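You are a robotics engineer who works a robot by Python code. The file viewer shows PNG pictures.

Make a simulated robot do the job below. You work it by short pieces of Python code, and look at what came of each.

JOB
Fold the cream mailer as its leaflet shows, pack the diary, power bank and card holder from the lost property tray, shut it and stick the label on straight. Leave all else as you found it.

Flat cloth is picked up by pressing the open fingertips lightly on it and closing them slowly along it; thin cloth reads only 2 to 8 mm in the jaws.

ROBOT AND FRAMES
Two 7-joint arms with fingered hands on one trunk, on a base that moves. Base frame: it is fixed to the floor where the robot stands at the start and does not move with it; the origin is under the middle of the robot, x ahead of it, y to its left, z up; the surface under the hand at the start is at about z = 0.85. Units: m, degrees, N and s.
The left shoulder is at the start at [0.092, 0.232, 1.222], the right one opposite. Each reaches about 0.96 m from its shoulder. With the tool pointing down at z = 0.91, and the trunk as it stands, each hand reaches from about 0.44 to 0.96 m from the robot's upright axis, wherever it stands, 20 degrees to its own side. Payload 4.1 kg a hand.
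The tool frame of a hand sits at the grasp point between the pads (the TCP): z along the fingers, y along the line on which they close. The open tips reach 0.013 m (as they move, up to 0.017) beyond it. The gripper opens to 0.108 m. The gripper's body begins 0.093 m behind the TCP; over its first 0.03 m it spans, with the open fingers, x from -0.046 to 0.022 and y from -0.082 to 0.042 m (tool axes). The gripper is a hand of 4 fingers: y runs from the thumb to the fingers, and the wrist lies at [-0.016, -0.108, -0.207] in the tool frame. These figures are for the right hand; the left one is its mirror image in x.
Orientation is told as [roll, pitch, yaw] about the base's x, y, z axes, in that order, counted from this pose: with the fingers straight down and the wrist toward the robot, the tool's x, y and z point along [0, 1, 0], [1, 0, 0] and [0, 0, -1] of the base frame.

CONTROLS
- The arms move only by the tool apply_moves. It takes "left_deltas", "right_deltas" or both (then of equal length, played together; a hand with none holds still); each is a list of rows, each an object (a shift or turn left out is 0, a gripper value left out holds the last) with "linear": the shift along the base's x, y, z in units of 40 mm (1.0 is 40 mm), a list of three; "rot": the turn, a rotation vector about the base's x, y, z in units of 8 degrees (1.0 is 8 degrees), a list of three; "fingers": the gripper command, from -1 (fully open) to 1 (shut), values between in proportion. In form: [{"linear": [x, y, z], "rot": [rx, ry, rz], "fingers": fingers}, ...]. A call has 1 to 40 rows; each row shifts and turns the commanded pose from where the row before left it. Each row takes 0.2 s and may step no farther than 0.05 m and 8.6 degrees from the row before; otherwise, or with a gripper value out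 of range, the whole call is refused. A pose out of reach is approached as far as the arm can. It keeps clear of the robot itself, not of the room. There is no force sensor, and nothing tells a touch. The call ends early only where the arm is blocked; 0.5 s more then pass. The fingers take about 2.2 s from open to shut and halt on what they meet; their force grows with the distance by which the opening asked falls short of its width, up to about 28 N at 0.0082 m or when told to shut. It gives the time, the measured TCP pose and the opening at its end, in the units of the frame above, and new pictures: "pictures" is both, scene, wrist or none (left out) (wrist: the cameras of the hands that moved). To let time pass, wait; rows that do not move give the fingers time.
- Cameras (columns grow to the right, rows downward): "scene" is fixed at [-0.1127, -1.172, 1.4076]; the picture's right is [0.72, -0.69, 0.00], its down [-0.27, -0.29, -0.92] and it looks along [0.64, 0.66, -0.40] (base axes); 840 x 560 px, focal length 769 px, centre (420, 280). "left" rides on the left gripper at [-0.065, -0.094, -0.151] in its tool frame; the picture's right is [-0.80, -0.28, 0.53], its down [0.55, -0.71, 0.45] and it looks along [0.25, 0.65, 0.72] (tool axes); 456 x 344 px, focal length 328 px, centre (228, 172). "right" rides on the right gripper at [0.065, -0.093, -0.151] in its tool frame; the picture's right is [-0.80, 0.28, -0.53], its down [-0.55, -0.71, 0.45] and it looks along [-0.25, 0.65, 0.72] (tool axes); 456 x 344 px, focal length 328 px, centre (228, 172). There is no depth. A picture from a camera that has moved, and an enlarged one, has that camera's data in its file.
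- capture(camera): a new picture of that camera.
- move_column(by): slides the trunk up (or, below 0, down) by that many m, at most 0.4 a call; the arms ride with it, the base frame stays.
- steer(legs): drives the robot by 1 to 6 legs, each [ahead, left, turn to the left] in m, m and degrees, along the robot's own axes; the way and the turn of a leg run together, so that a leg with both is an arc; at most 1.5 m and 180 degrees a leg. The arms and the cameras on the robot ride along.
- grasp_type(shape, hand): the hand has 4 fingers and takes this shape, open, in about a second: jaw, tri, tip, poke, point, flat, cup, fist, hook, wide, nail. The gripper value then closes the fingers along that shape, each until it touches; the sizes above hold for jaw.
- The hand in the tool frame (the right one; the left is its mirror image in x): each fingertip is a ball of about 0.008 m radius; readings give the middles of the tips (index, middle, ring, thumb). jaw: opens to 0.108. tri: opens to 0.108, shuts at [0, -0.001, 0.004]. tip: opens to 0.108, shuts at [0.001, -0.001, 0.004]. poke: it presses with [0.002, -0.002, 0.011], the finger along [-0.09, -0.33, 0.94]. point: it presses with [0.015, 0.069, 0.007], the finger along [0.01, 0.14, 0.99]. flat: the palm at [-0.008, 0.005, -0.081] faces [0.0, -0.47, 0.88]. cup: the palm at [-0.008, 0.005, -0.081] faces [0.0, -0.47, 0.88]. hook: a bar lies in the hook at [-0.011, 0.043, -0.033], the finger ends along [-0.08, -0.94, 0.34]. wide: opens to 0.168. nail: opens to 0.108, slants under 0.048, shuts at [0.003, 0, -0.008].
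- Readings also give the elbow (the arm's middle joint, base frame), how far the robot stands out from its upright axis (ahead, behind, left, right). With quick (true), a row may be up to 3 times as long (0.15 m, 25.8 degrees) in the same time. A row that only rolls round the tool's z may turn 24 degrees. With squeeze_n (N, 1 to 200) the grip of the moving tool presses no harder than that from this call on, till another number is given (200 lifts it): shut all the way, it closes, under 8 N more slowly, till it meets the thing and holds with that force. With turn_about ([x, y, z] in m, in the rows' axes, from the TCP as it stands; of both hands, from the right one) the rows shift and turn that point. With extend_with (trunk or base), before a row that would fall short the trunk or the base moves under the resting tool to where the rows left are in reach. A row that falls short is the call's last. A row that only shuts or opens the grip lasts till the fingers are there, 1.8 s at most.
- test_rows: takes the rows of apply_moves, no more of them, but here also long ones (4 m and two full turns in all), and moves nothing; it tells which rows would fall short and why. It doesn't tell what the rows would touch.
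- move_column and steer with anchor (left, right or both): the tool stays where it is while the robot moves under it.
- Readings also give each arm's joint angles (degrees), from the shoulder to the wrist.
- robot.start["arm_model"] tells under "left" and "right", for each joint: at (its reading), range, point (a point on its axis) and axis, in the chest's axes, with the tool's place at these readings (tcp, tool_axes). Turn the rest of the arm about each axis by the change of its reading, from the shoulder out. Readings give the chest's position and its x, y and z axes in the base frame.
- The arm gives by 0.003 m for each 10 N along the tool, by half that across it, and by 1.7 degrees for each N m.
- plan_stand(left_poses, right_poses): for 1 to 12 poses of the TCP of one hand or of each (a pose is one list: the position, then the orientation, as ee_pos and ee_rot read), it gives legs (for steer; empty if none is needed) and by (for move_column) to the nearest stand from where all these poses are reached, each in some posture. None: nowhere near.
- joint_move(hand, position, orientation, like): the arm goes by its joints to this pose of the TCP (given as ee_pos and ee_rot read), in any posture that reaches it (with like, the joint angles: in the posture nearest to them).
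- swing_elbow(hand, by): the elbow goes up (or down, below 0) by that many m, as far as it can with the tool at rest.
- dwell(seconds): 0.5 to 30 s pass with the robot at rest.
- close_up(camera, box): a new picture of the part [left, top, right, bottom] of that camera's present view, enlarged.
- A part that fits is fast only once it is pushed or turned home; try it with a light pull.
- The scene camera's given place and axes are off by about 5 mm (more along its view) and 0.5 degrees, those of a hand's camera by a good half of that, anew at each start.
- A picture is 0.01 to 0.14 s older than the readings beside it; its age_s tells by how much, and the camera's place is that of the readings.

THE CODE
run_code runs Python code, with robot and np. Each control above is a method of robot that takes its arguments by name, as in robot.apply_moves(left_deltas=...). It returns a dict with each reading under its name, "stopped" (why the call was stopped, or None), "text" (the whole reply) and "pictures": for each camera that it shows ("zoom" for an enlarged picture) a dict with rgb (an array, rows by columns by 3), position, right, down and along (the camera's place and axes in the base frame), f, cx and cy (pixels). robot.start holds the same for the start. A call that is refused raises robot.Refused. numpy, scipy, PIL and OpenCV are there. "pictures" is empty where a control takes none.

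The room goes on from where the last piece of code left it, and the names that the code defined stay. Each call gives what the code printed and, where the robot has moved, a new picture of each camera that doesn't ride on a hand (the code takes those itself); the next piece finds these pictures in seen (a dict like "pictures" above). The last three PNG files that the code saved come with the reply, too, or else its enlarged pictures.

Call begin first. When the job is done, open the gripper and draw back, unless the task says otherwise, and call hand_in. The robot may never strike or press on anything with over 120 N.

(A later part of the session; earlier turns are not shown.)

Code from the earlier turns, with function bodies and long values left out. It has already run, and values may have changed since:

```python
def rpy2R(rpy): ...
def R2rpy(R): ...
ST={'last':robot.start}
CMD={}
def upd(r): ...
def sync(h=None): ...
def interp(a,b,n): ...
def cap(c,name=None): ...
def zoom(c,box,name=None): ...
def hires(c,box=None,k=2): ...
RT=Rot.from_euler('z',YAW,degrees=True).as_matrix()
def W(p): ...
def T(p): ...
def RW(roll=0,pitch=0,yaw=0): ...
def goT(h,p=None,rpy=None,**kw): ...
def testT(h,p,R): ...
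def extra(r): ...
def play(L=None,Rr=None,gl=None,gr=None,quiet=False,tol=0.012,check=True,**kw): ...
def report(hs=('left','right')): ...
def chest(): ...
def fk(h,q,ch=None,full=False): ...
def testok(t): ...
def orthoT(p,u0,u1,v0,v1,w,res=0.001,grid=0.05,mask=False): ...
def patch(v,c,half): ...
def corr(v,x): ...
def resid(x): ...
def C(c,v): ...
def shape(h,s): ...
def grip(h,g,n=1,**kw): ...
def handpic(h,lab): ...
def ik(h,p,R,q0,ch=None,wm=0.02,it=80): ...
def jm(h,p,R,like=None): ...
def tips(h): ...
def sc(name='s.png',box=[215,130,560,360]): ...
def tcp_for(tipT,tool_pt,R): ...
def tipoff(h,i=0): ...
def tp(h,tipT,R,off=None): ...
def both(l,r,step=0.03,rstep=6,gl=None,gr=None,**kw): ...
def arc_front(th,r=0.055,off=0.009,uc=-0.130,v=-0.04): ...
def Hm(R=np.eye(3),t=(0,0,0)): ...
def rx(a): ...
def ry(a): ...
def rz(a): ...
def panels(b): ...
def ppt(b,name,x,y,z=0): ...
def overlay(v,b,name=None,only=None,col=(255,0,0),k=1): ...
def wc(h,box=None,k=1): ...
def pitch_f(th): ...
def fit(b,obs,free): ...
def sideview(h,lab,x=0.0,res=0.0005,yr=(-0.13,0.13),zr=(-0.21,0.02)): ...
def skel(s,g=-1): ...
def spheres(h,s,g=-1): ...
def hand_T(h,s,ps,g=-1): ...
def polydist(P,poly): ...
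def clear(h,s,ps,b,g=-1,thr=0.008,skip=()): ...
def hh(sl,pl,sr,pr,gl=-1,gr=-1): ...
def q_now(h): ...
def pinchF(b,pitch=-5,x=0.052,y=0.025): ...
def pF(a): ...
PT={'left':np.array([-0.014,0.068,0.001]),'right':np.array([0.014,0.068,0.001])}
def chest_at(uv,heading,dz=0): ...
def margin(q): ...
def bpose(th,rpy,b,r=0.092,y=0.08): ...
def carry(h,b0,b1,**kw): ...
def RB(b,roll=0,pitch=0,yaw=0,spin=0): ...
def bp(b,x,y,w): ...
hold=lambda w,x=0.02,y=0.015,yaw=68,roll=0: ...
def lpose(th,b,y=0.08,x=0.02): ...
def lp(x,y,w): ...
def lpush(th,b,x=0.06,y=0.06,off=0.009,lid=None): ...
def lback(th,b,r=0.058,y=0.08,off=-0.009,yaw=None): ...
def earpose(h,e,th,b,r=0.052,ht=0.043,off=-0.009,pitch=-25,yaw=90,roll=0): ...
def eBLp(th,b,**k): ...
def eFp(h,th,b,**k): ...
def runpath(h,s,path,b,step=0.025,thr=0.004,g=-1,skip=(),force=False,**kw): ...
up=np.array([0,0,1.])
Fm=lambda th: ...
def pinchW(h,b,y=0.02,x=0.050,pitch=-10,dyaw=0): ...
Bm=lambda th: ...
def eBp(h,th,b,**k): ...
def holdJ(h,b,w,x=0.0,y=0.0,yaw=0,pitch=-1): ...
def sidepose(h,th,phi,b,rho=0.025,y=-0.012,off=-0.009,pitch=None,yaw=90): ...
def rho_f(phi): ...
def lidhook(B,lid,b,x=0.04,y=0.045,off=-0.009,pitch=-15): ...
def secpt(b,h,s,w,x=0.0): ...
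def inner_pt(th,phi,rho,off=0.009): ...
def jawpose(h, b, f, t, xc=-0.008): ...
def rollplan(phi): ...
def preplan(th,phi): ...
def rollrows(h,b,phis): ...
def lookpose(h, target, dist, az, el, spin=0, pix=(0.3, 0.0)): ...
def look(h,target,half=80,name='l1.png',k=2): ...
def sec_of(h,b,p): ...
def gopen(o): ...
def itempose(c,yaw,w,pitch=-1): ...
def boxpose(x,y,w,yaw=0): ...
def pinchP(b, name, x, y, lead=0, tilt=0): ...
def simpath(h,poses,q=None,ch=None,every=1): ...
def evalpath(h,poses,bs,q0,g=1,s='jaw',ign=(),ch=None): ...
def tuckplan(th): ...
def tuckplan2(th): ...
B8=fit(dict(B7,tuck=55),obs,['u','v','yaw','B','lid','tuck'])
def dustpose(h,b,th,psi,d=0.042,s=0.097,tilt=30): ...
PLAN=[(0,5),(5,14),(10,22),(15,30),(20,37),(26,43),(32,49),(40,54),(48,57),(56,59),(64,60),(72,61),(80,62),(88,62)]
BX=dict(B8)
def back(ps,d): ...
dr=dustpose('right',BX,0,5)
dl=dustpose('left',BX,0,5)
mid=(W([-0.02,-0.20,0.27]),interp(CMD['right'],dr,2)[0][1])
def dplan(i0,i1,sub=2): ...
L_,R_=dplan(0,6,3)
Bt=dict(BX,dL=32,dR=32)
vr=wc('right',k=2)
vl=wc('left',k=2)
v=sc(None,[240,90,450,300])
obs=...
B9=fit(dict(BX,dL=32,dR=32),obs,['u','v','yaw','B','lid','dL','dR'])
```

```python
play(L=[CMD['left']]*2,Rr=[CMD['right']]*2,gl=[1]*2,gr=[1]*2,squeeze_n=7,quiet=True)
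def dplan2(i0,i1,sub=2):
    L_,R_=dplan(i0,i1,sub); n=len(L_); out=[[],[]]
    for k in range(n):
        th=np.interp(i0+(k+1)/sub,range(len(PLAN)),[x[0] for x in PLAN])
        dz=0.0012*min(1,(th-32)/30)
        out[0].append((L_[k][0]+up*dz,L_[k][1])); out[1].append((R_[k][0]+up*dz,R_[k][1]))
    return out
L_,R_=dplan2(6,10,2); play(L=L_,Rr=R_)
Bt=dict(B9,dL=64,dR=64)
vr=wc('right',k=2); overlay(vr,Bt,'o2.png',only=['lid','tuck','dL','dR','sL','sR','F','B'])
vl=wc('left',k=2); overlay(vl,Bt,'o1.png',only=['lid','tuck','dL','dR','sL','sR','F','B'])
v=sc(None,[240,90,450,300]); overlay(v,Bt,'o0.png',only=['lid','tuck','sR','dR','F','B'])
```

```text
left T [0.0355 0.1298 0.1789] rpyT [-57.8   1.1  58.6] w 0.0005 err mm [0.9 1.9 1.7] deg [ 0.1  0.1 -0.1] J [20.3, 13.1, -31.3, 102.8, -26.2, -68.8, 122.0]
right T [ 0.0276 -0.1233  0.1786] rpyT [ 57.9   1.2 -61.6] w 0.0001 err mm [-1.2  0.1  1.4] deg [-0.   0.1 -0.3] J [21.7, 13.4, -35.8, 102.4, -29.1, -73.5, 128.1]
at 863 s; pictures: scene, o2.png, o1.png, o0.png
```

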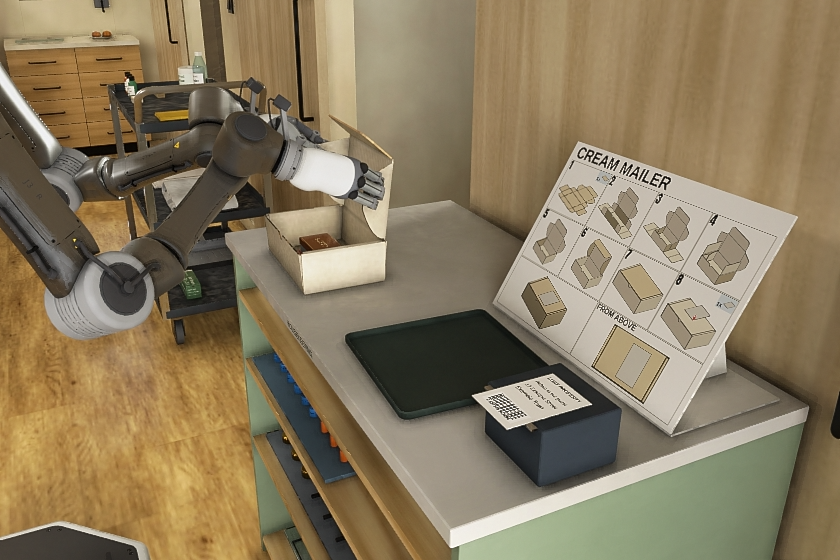

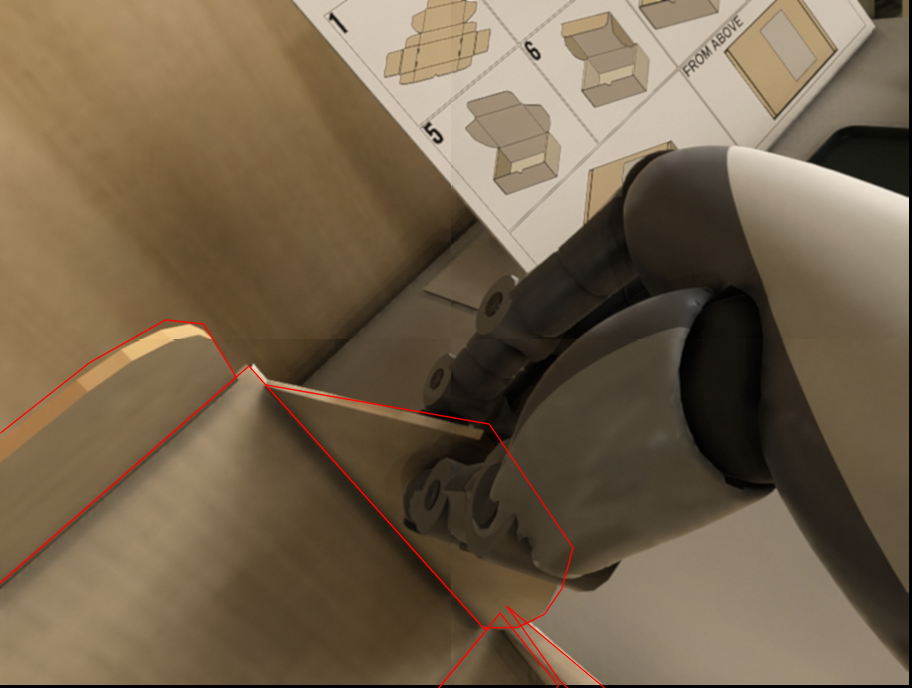

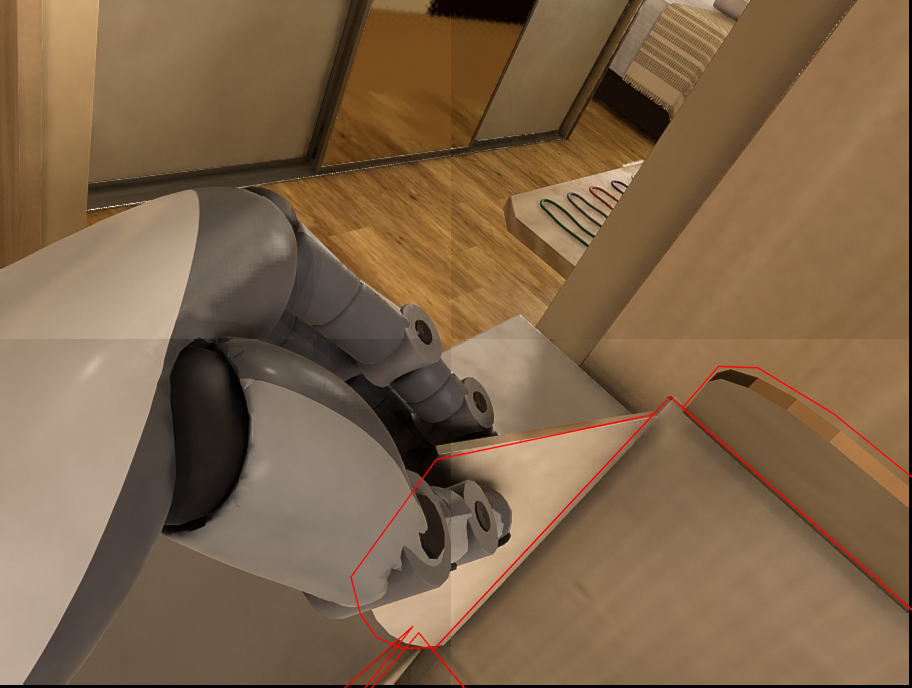

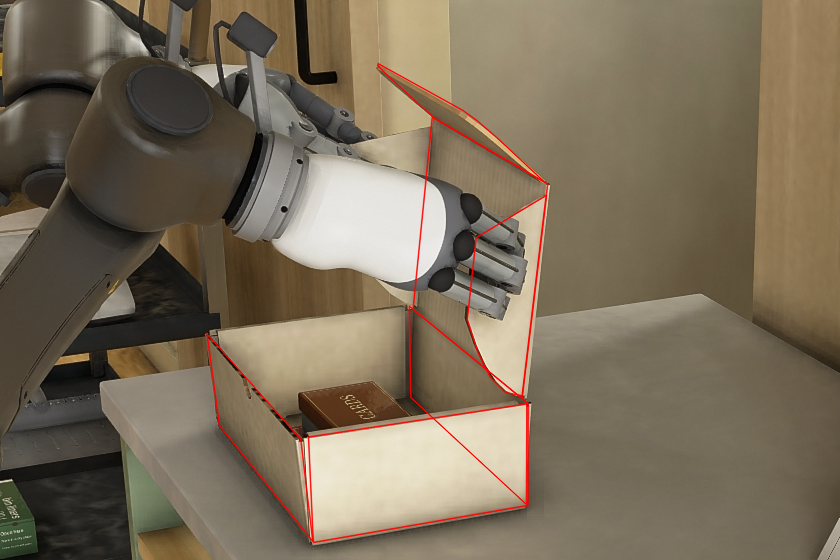

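```python
PLAN.append((92,62))
L_,R_=dplan2(10,14,2); play(L=L_,Rr=R_)
Bt=dict(B9,dL=90,dR=90)
vr=wc('right',k=2); overlay(vr,Bt,'o2.png',only=['lid','tuck','dL','dR','sL','sR','F','B'])
vl=wc('left',k=2); overlay(vl,Bt,'o1.png',only=['lid','tuck','dL','dR','sL','sR','F','B'])
v=sc(None,[240,90,450,300]); overlay(v,Bt,'o0.png',only=['lid','tuck','sR','dR','F','B'])
```

```text
left T [0.0302 0.1101 0.1789] rpyT [-57.9   1.1  61.1] w 0.0001 err mm [0.4 1.9 1.5] deg [0.  0.  0.4] J [21.8, 12.6, -35.2, 101.8, -29.2, -73.0, 127.2]
right T [ 0.0236 -0.1067  0.1788] rpyT [ 57.9   0.8 -64.3] w 0.0017 err mm [-1.4 -3.3  1.4] deg [-0.3 -0.1 -1. ] J [23.7, 13.0, -39.8, 100.9, -31.2, -78.2, 132.9]
at 865 s; pictures: scene, o2.png, o1.png, o0.png
```

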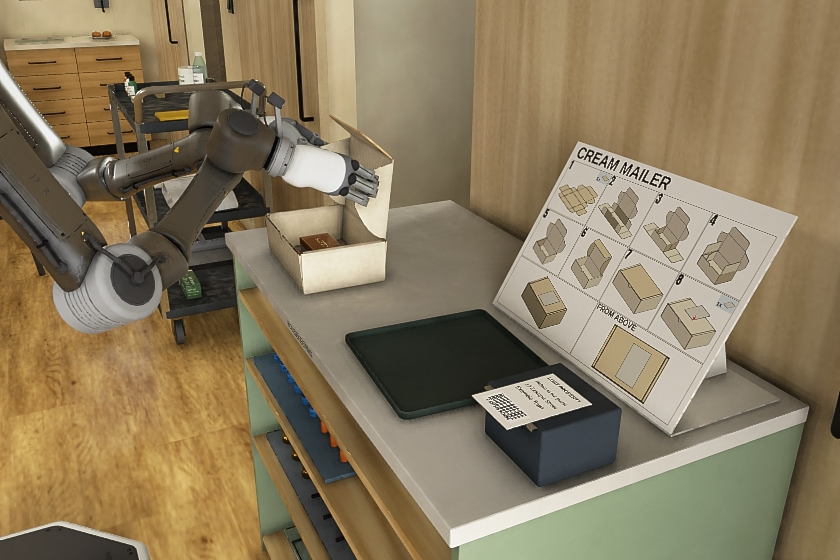

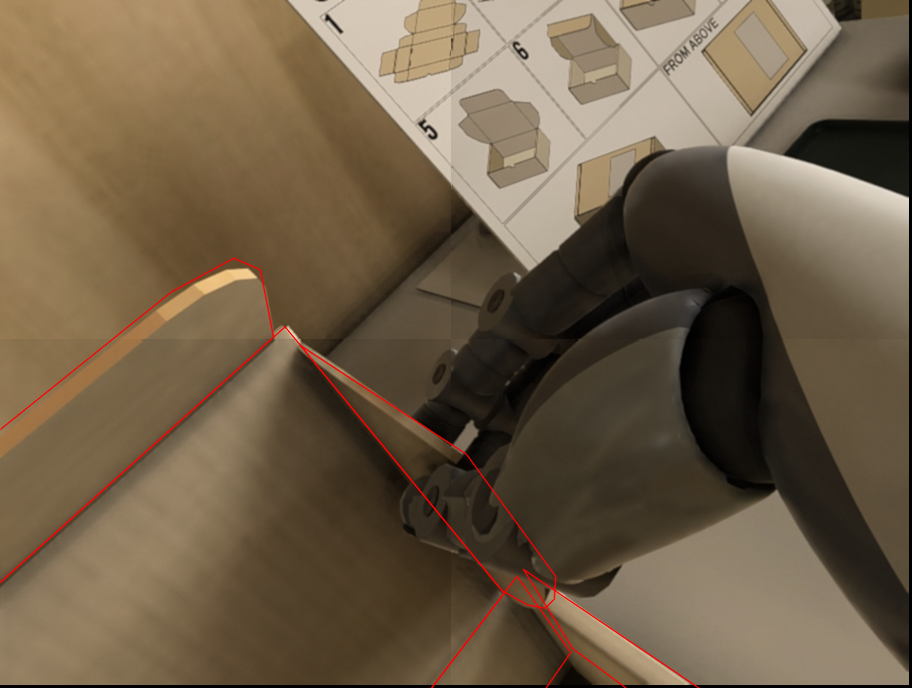

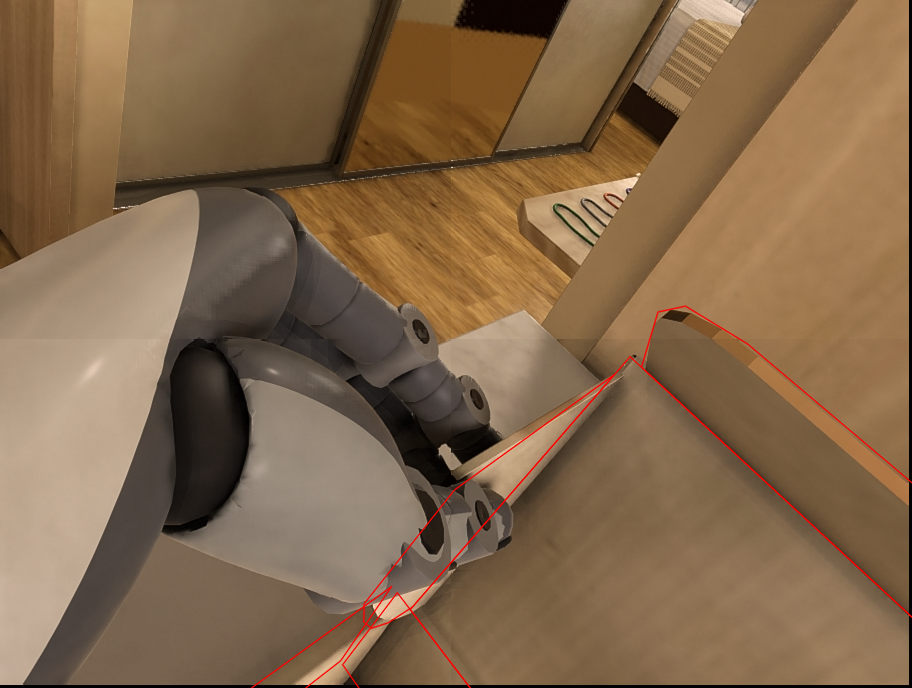

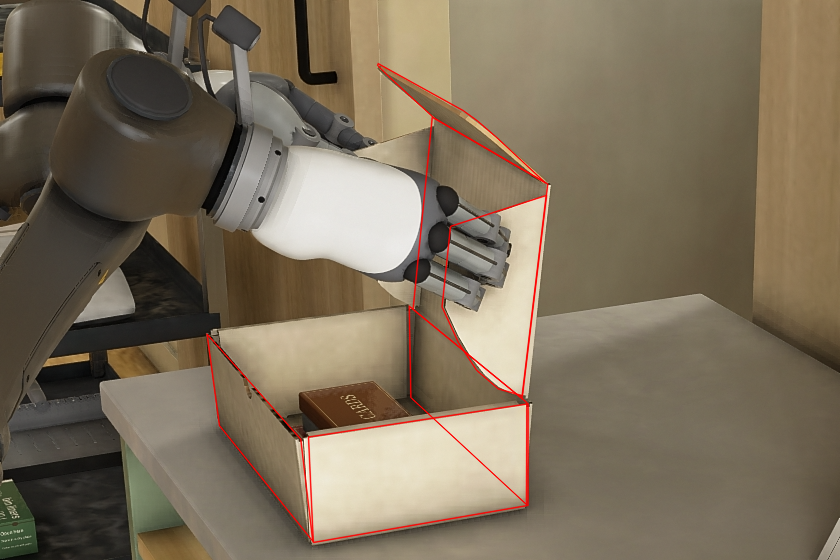

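```python
L_,R_=dplan2(8,14,1); play(L=L_[::-1],Rr=R_[::-1])
play(L=[CMD['left']]*2,Rr=[CMD['right']]*2,gl=[0.3]*2,gr=[0.3]*2,quiet=True)
both(back(CMD['left'],0.07),back(CMD['right'],0.07),step=0.015)
Bt=dict(B9,dL=55,dR=55)
vr=wc('right',k=2); overlay(vr,Bt,'o2.png',only=['lid','tuck','dL','dR','sL','sR','F','B'])
vl=wc('left',k=2); overlay(vl,Bt,'o1.png',only=['lid','tuck','dL','dR','sL','sR','F','B'])
v=sc(None,[240,90,450,300]); overlay(v,Bt,'o0.png',only=['lid','tuck','sR','dR','F','B'])
```

```text
left T [0.0397 0.1331 0.1784] rpyT [-57.9   1.2  57.7] w 0.0001 err mm [2.1 0.1 1.6] deg [ 0.1  0.1 -0. ] J [21.5, 16.7, -33.7, 102.9, -23.8, -68.8, 125.1]
right T [ 0.0305 -0.1286  0.1763] rpyT [ 58.2   1.1 -60.7] w 0.0006 err mm [-1.1 -0.  -0.5] deg [ 0.  -0.3 -0.4] J [23.0, 17.3, -38.4, 102.7, -26.5, -73.4, 131.3]
left T [-0.0112  0.1661  0.2154] rpyT [-57.9   1.2  57.7] w 0.0335 err mm [0.9 0.7 1.4] deg [ 0.1  0.1 -0. ] J [17.1, 20.7, -31.9, 117.1, -21.0, -76.1, 120.6]
right T [-0.02   -0.1591  0.2142] rpyT [ 58.1   1.2 -60.8] w 0.0347 err mm [-0.4 -0.5  0.2] deg [ 0.  -0.1 -0.5] J [18.8, 20.8, -36.8, 116.7, -24.7, -80.6, 126.5]
at 874 s; pictures: scene, o2.png, o1.png, o0.png
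```

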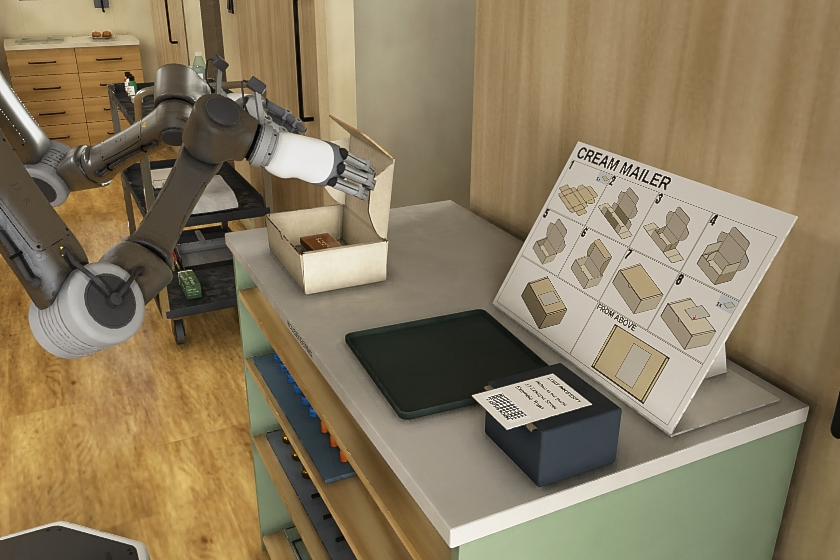

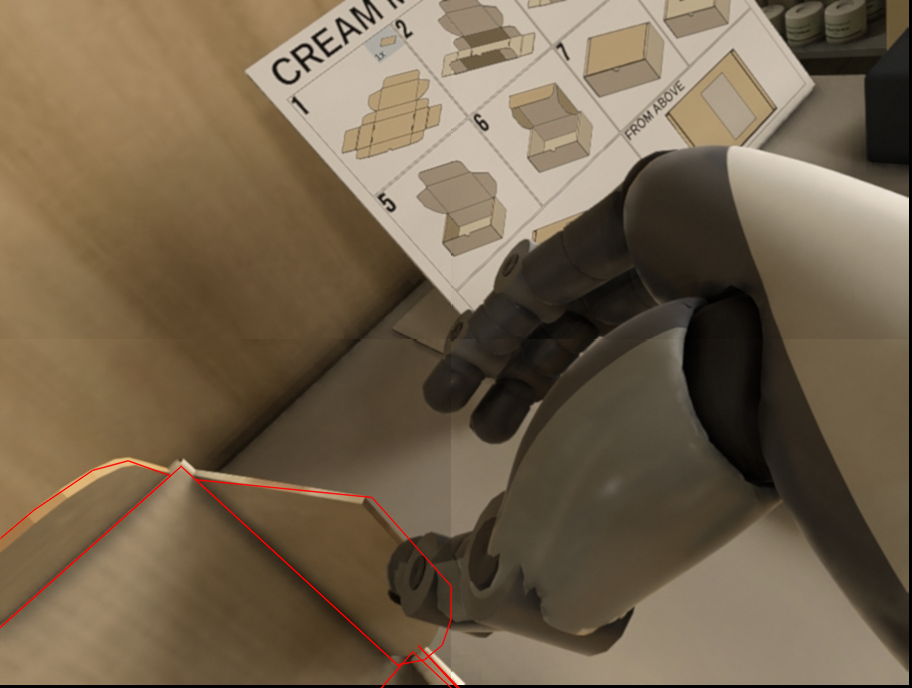

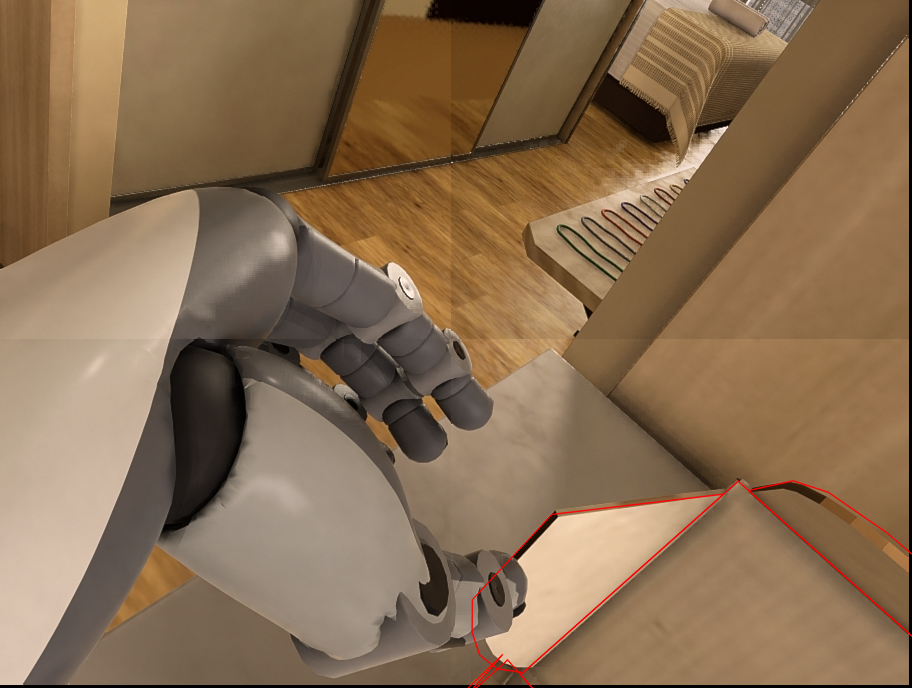

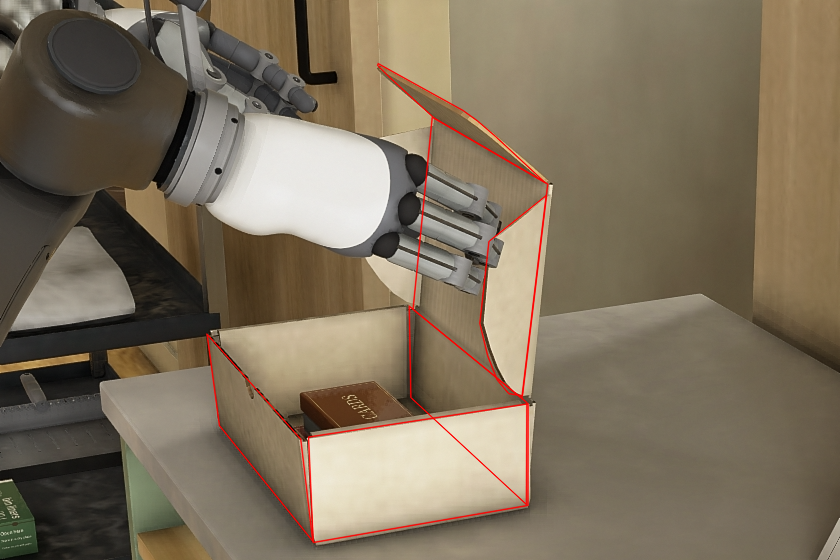

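```python
obs=[(v,'sR',(0,-0.0755),(317,544)),(v,'sR',(0,0.0755),(529,506)),(v,'sR',(0.074,-0.0755),(309,438)),(v,'sR',(0.074,0.0755),(529,404)),
(v,'sL',(0.074,0.0755),(213,333)),(v,'lid',(0.1455,-0.106),(551,185)),(v,'lid',(0,0.106),(416,308)),(v,'tuck',(0.061,0.096),(381,66)),(v,'dR',(0.064,0.063),(484,327)),
(vr,'lid',(0.1455,-0.106),(183,464)),(vr,'dR',(0.064,0.116),(366,501)),(vl,'lid',(0.1455,0.106),(741,481)),(vl,'dL',(0.064,-0.116),(556,514))]
BX=fit(dict(B9,dL=55,dR=55),obs,['u','v','yaw','B','lid','dL','dR'])
def Rside(h,b,t,beta):
    # tool z inward, tipped down by t and turned toward +u by beta
    sg=1 if h=='right' else -1
    return RT@rz(b['yaw'])@rz(-sg*beta)@rpy2R([sg*(90-t),0,0])
def dpress(h,b,th,d=0.045,s=0.105,t=35,beta=10,off=-0.009):
    nm='dR' if h=='right' else 'dL'; sg=1 if h=='right' else -1
    return tp(h,ppt(dict(b,**{nm:th}),nm,d,sg*s,off),Rside(h,b,t,beta),PT[h])
def balpha(b,al,B=None):
    B=b['B'] if B is None else B
    return dict(b,B=B,lid=180-al-B)
a0=180-BX['B']-BX['lid']; print('alpha',a0)
for t,beta in ((30,10),(40,10),(40,15)):
  for h in ('right','left'):
    bs=[dict(BX,dL=a,dR=a) for a in (56,70,82,94)]+[dict(balpha(BX,al,89),dL=94,dR=94) for al in range(90,30,-8)]
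    ps=[dpress(h,b,b['dR'],t=t,beta=beta) for b in bs]
    print(h,t,beta,evalpath(h,ps,bs,[30,40,-35,95,50,-35,70],g=-1,s='point'))
```

```text
{'u': -0.0191, 'v': 0.0015, 'yaw': -1.0395, 'B': 86.5154, 'lid': -3.3653, 'dL': 54.7127, 'dR': 57.6209} res 3.9
alpha 96.84992456539668
right 30 10 {'err': np.float64(0.0), 'marg': 24, 'dq': 2, 'q0': [17, 37, -29, 113, 35, -38, 79], 'q1': [1, 29, -31, 116, 23, -33, 74], 'cl': {'dR': ('idxT', 0.0), 'aR': ('idxT', 11.4), 'iR': ('idxT', 11.4)}}
left 30 10 {'err': np.float64(0.0), 'marg': 25, 'dq': 2, 'q0': [18, 40, -30, 111, 41, -36, 76], 'q1': [2, 33, -31, 116, 29, -32, 71], 'cl': {'dL': ('idxT', 0.0), 'aL': ('idxT', 11.4), 'iL': ('idxT', 11.4)}}
right 40 10 {'err': np.float64(0.0), 'marg': 22, 'dq': 2, 'q0': [21, 39, -32, 115, 31, -49, 81], 'q1': [4, 31, -34, 119, 16, -44, 77], 'cl': {'dR': ('idxT', 0.0), 'aR': ('idxT', 11.4), 'iR': ('idxT', 11.4)}}
left 40 10 {'err': np.float64(0.0), 'marg': 22, 'dq': 2, 'q0': [22, 42, -32, 114, 35, -46, 78], 'q1': [5, 34, -34, 119, 21, -42, 75], 'cl': {'dL': ('idxT', 0.0), 'aL': ('idxT', 11.4), 'iL': ('idxT', 11.4)}}
right 40 15 {'err': np.float64(0.0), 'marg': 21, 'dq': 2, 'q0': [19, 34, -31, 116, 23, -53, 85], 'q1': [2, 26, -33, 119, 8, -47, 81], 'cl': {'dR': ('idxT', 0.0), 'aR': ('idxT', 11.4), 'iR': ('idxT', 11.4)}}
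left 40 15 {'err': np.float64(0.0), 'marg': 22, 'dq': 2, 'q0': [20, 37, -31, 115, 27, -51, 83], 'q1': [3, 29, -33, 119, 13, -46, 79], 'cl': {'dL': ('idxT', 0.0), 'aL': ('idxT', 11.4), 'iL': ('idxT', 11.4)}}
at 874 s; pictures: none, as the robot has not moved
```

```python
pl=dpress('left',BX,54,d=0.05,off=-0.016); pr=dpress('right',BX,56,d=0.05,off=-0.016)
outl=(pl[0]+RT@[-0.02,0.09,0.03],pl[1]); outr=(pr[0]+RT@[-0.02,-0.09,0.03],pr[1])
runpath('left','jaw',[outl],BX,g=0.3,thr=0.008,quiet=True); runpath('right','jaw',[outr],BX,g=0.3,thr=0.008,quiet=True)
for h,o in (('left',outl),('right',outr)): print(clear(h,'jaw',o,BX,g=-1,thr=0.03),clear(h,'point',o,BX,thr=0.03))
shape('left','point'); shape('right','point')
print(ST['last']['left_fingertips'],ST['last']['right_fingertips'])
runpath('left','point',[pl],BX); runpath('right','point',[pr],BX)
vr=wc('right',k=2); overlay(vr,BX,'o2.png',only=['lid','tuck','dL','dR','sL','sR','F','B'])
vl=wc('left',k=2); overlay(vl,BX,'o1.png',only=['lid','tuck','dL','dR','sL','sR','F','B'])
```

```text
{} {}
{} {}
[[-0.0142, 0.0671, -0.0009], [0.0111, -0.0085, -0.0622], [0.0275, -0.0096, -0.0673], [-0.0109, 0.036, -0.0292]] [[0.0149, 0.0685, 0.0003], [-0.0112, -0.0084, -0.0561], [-0.0267, -0.0111, -0.0646], [0.012, 0.038, -0.0304]]
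left T [-0.0228  0.1482  0.1737] rpyT [-55.   -0.2   9.1] w 0.0001 err mm [0.8 1.3 0.8] deg [ 0.  -0.2  0.1] J [23.8, 50.5, -41.3, 112.4, 32.7, -31.4, 90.0]
right T [-0.0316 -0.1431  0.1736] rpyT [ 54.9   0.  -11. ] w 0.0 err mm [-1.4 -0.7  0.5] deg [-0.1  0.   0. ] J [23.5, 49.1, -42.9, 114.0, 25.1, -33.8, 97.0]
at 886 s; pictures: scene, o2.png, o1.png
```

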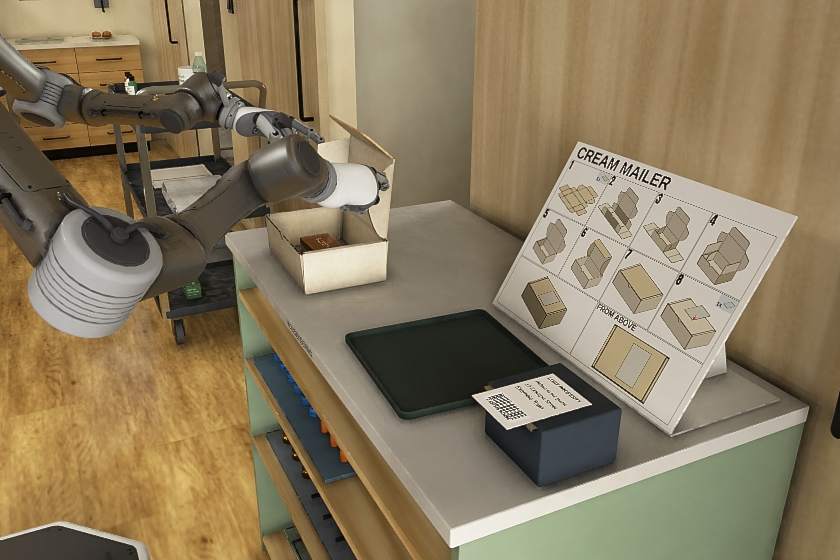

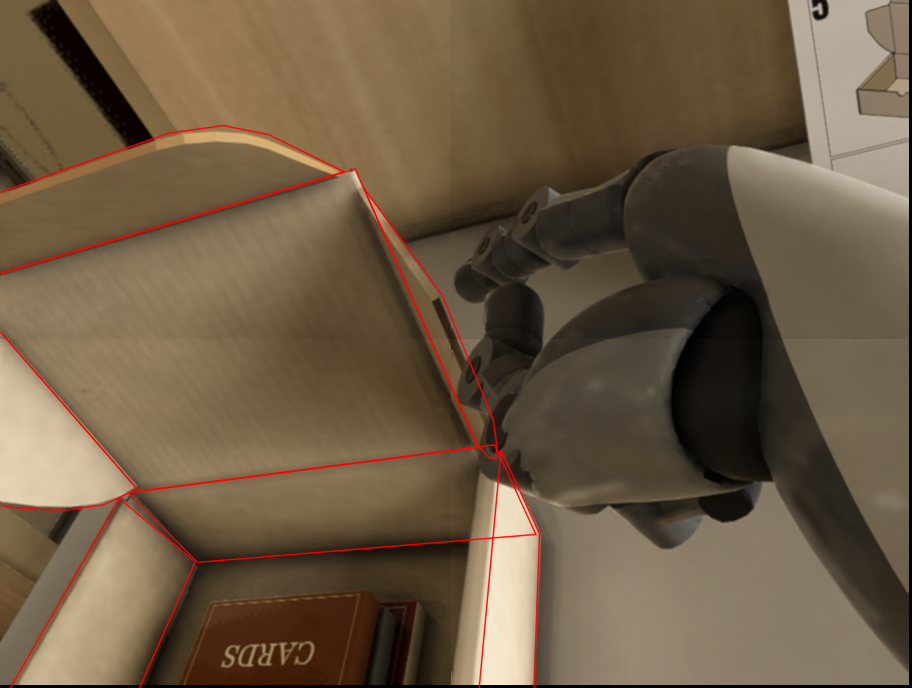

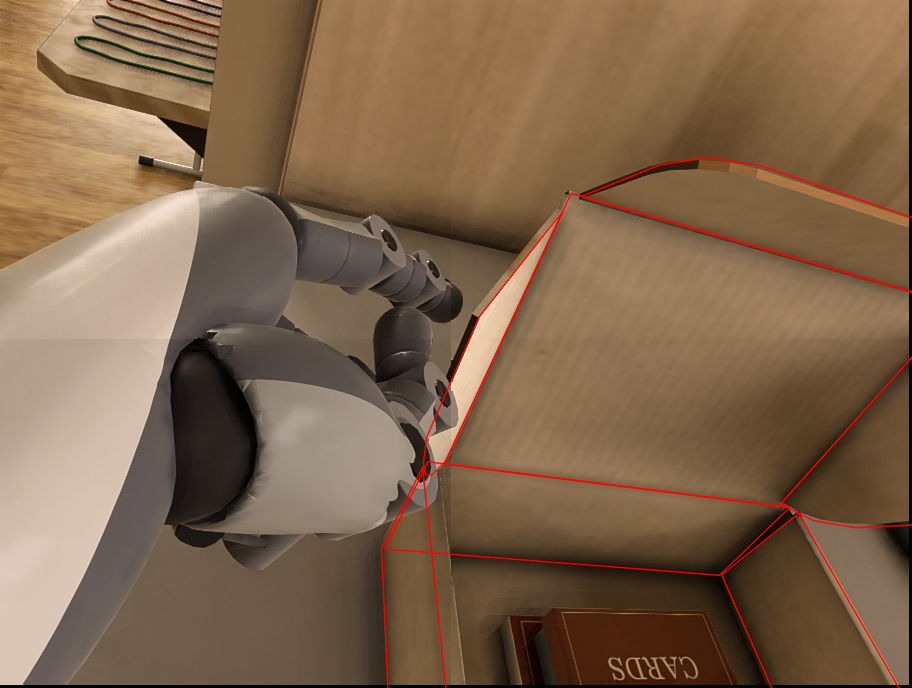

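```python
ths=np.arange(56,96.1,4)
ds=np.interp(ths,[56,96],[0.05,0.045])
play(L=[dpress('left',BX,a,d=d,off=-0.0082) for a,d in zip(ths,ds)],Rr=[dpress('right',BX,a,d=d,off=-0.0082) for a,d in zip(ths,ds)])
def bl(al): return balpha(BX,al,float(np.interp(al,[80,a0],[88.5,BX['B']])))
als=np.arange(a0-3,74,-3)
play(L=[dpress('left',bl(a),96,off=-0.0082) for a in als],Rr=[dpress('right',bl(a),96,off=-0.0082) for a in als])
Bt=dict(bl(als[-1]),dL=95,dR=95)
def three(Bt,only=['lid','tuck','dL','dR','sL','sR','F','B']):
    global v,vr,vl
    vr=wc('right',k=2); overlay(vr,Bt,'o2.png',only=only)
    vl=wc('left',k=2); overlay(vl,Bt,'o1.png',only=only)
    v=sc(None,[240,120,450,300]); overlay(v,Bt,'o0.png',only=['lid','tuck','sR','dR','F'])
three(Bt); print(als[-1])
```

```text
left T [-0.0366  0.1119  0.1746] rpyT [-55.1  -0.2   9.1] w 0.0001 err mm [ 2.1  3.6 -0.1] deg [-0.1 -0.2  0.1] J [22.6, 45.3, -40.8, 115.2, 26.5, -37.0, 92.4]
right T [-0.0435 -0.1046  0.1741] rpyT [ 55.    0.1 -11.3] w 0.1037 err mm [-0.9 -0.2 -0.6] deg [ 0.   0.1 -0.3] J [23.1, 44.3, -43.6, 116.1, 19.4, -39.0, 99.5]
left T [-0.0762  0.1103  0.1561] rpyT [-55.1  -0.3   8.9] w 0.0001 err mm [2.2 1.4 0.4] deg [-0.1 -0.3 -0.1] J [16.4, 45.0, -40.2, 119.2, 22.3, -36.8, 92.2]
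right T [-0.0818 -0.1039  0.1569] rpyT [ 55.1   0.  -11.1] w 0.1037 err mm [ 0.5 -0.1  1.2] deg [ 0.1 -0.  -0.1] J [17.0, 43.7, -43.1, 120.0, 14.7, -39.2, 99.4]
75.84992456539668
at 890 s; pictures: scene, o2.png, o1.png, o0.png
```

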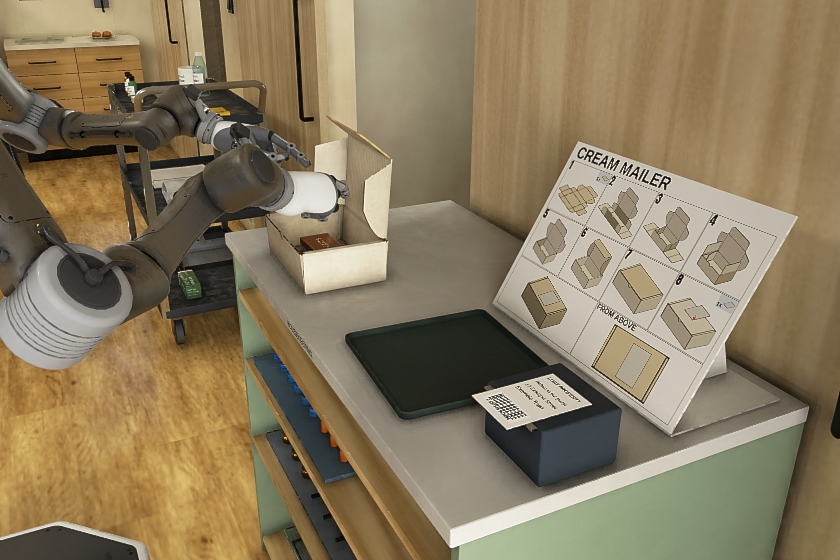

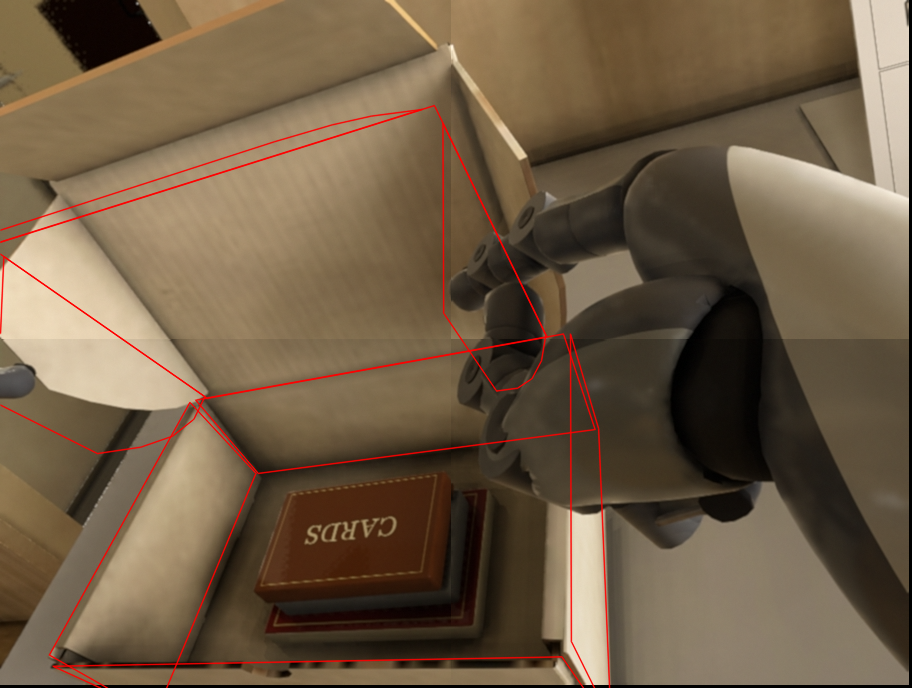

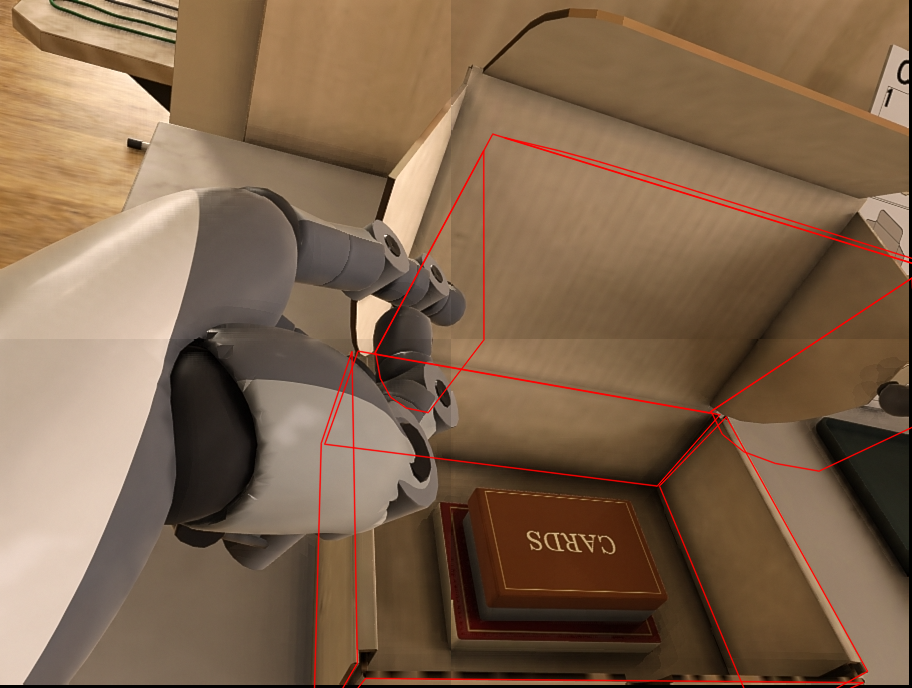

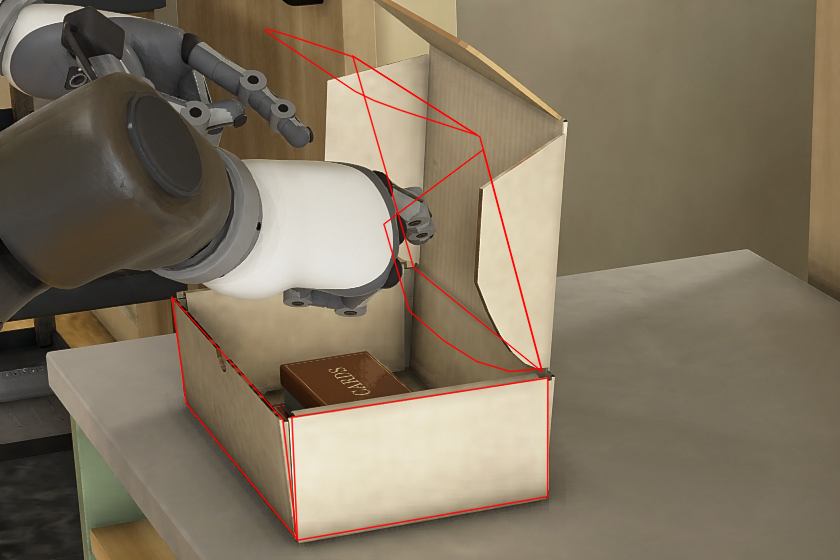

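```python
obs=[(vr,'lid',(0.1455,-0.106),(449,47)),(vr,'dR',(0.064,0.116),(524,158)),(vr,'lid',(0.1455,0.106),(55,185)),(vr,'lid',(0,0.106),(207,395)),
(vl,'lid',(0.1455,0.106),(474,68)),(vl,'dL',(0.064,-0.116),(389,178)),(vl,'lid',(0.1455,-0.106),(866,203)),(vl,'lid',(0,-0.106),(713,410)),
(v,'sR',(0,-0.0755),(298,542)),(v,'sR',(0,0.0755),(549,499)),(v,'lid',(0.1455,-0.106),(565,122)),(v,'dR',(0.064,0.116),(482,188)),(v,'dR',(0.064,0.063),(477,282)),(v,'dL',(0.064,-0.116),(328,80))]
BX=fit(BX,obs,['u','v','yaw','B','lid','dL','dR'])
a0=180-BX['B']-BX['lid']; print(a0)
def tpin(h,b,th,psi,elev,d=0.045,s=0.104):
    # ball-joint pinch: hand direction given in the box frame (psi = turn toward the front, elev = wrist raised)
    bb=balpha(b,90.0); R=dustpose(h,bb,psi,psi,tilt=elev)[1]
    nm='dR' if h=='right' else 'dL'; sg=1 if h=='right' else -1
    return tp(h,ppt(dict(b,**{nm:th}),nm,d,sg*s),R,[0.001*sg,0,0.0035])
def bl(al): return balpha(BX,al,float(np.interp(al,[75,a0],[88.5,BX['B']])))
for e1 in (12,18,25):
  for h in ('right','left'):
    st=[(BX,a,ps_,30) for a,ps_ in ((62,62),(78,66),(94,68))]+[(bl(al),94,68,float(np.interp(al,[38,80],[e1,30]))) for al in range(86,36,-8)]
    ps=[tpin(h,*x) for x in st]; bs=[dict(x[0],dL=x[1],dR=x[1]) for x in st]
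    print(h,e1,evalpath(h,ps,bs,[20,13,-35,100,-25,-70,125],g=1,s='tip'))
  print(hh('tip',tpin('left',*st[-1]),'tip',tpin('right',*st[-1]),1,1),hh('tip',tpin('left',*st[2]),'tip',tpin('right',*st[2]),1,1), T(ps[-1][0]+ps[-1][1]@[0.016,-0.108,-0.207]))
```

```text
{'u': -0.0193, 'v': 0.0013, 'yaw': -1.043, 'B': 86.252, 'lid': -1.0518, 'dL': 61.3873, 'dR': 66.4853} res 6.6
94.79979443090093
right 12 {'err': np.float64(0.0), 'marg': 8, 'dq': 11, 'q0': [17, 2, -25, 100, -37, -65, 118], 'q1': [-1, -2, -28, 90, -79, -45, 164], 'cl': {'dR': ('idxT', -2.5), 'F': ('rng2', 1.4), 'eFR': ('rng2', 3.1), 'sR': ('rng2', -1.1), 'aR': ('rng2', 0.3), 'iR': ('rng2', 1.7)}}
left 12 {'err': np.float64(0.0), 'marg': 10, 'dq': 12, 'q0': [17, 4, -24, 101, -34, -64, 116], 'q1': [-2, -2, -25, 91, -79, -39, 162], 'cl': {'dL': ('idxT', -2.5), 'F': ('rng2', 1.4), 'eFL': ('rng2', 3.1), 'sL': ('rng2', -1.2), 'aL': ('rng2', 0.3), 'iL': ('rng2', 1.9)}}
('wrist', 'wrist', 38) ('wrist', 'wrist', 24) [-0.2849  0.0873  0.1318]
right 18 {'err': np.float64(0.0), 'marg': 20, 'dq': 7, 'q0': [17, 2, -25, 100, -37, -65, 118], 'q1': [-1, -3, -28, 93, -70, -48, 151], 'cl': {'dR': ('idxT', -2.5), 'F': ('rng2', 6.3), 'eFR': ('rng2', 8.2), 'tuck': ('thb0', 11.6), 'sR': ('rng2', 4.2), 'aR': ('rng2', 5.5), 'iR': ('rng2', 6.7)}}
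left 18 {'err': np.float64(0.0), 'marg': 19, 'dq': 7, 'q0': [17, 4, -24, 101, -34, -64, 116], 'q1': [-2, -4, -26, 94, -69, -44, 147], 'cl': {'dL': ('idxT', -2.5), 'F': ('rng2', 6.3), 'eFL': ('rng2', 8.2), 'tuck': ('thb0', 11.6), 'sL': ('rng2', 4.2), 'aL': ('rng2', 5.5), 'iL': ('rng2', 6.9)}}
('wrist', 'wrist', 35) ('wrist', 'wrist', 24) [-0.2813  0.0857  0.1535]
right 25 {'err': np.float64(0.0), 'marg': 20, 'dq': 6, 'q0': [17, 2, -25, 100, -37, -65, 118], 'q1': [1, -3, -30, 96, -61, -56, 139], 'cl': {'dR': ('idxT', -2.5), 'tuck': ('thb0', 3.4), 'sR': ('rng2', 10.5), 'aR': ('rng1', 11.3)}}
left 25 {'err': np.float64(0.0), 'marg': 21, 'dq': 6, 'q0': [17, 4, -24, 101, -34, -64, 116], 'q1': [1, -2, -29, 97, -59, -53, 136], 'cl': {'dL': ('idxT', -2.5), 'tuck': ('thb0', 3.4), 'sL': ('rng2', 10.5), 'aL': ('rng1', 11.4)}}
('wrist', 'wrist', 30) ('wrist', 'wrist', 24) [-0.2744  0.0828  0.1782]
at 890 s; pictures: none, as the robot has not moved
```

```python
for h in ('left','right'):
    sg=1 if h=='left' else -1
    p,R=CMD[h]
    runpath(h,'point',[(p+RT@[-0.02,0,0.01],R),(p+RT@[-0.03,sg*0.10,0.07],R)],BX,quiet=True)
    print(clear(h,'tip',CMD[h],BX,g=-1,thr=0.03))
shape('left','tip'); shape('right','tip')
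play(L=[CMD['left']],Rr=[CMD['right']],gl=[0.3],gr=[0.3],quiet=True)
pl=tpin('left',BX,BX['dL'],60,30); pr=tpin('right',BX,BX['dR'],61,30)
for h in ('left','right'):
    for al,e in ((a0,30),(42,22)):
        x=(bl(al),94,61,e); print(h,clear(h,'tip',tpin(h,*x),dict(x[0],dL=94,dR=94),g=1,thr=0.012,skip=('idxT','thbT')))
print(hh('tip',tpin('left',BX,94,61,30),'tip',tpin('right',BX,94,61,30),1,1))
runpath('left','tip',[back(pl,0.06)],BX,g=0.3); runpath('right','tip',[back(pr,0.06)],BX,g=0.3)
for h,ps in (('left',pl),('right',pr)): print(clear(h,'tip',ps,BX,g=0.3,thr=0.015))
both(pl,pr,step=0.015)
three(BX)
```

```text
{}
{}
left {'dL': ('thb2', -4.7, 'in')}
left {'dL': ('thb2', -4.1, 'in')}
right {'dR': ('thb2', -4.7, 'in')}
right {'dR': ('thb2', -4.1, 'in')}
('wrist', 'wrist', 78)
left T [-0.0141  0.1564  0.2138] rpyT [-59.7  -0.4  58.7] w 0.0392 err mm [ 1.1 -0.1  0.1] deg [ 0.5  0.  -0.3] J [15.7, 18.0, -32.2, 115.8, -26.2, -73.9, 121.2]
right T [-0.024  -0.1481  0.2143] rpyT [ 60.1   0.  -62.2] w 0.0387 err mm [-0.9  1.5  0.5] deg [ 0.  -0.1 -0.2] J [17.5, 17.9, -37.4, 115.4, -30.2, -79.5, 127.3]
{'dL': ('mid2', 8.6, 'out')}
{'dR': ('mid2', 9.0, 'out')}
left T [0.0309 0.1317 0.1852] rpyT [-59.6  -0.4  58.6] w 0.0392 err mm [1.6 2.  1.5] deg [ 0.5  0.1 -0.4] J [19.6, 14.8, -33.0, 104.0, -28.4, -68.0, 125.0]
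right T [ 0.0232 -0.1228  0.1848] rpyT [ 60.1   0.1 -62.2] w 0.0387 err mm [0.3 2.4 1. ] deg [ 0.1 -0.  -0.2] J [21.5, 15.1, -38.1, 103.4, -31.3, -73.8, 131.7]
at 904 s; pictures: scene, o2.png, o1.png, o0.png
```

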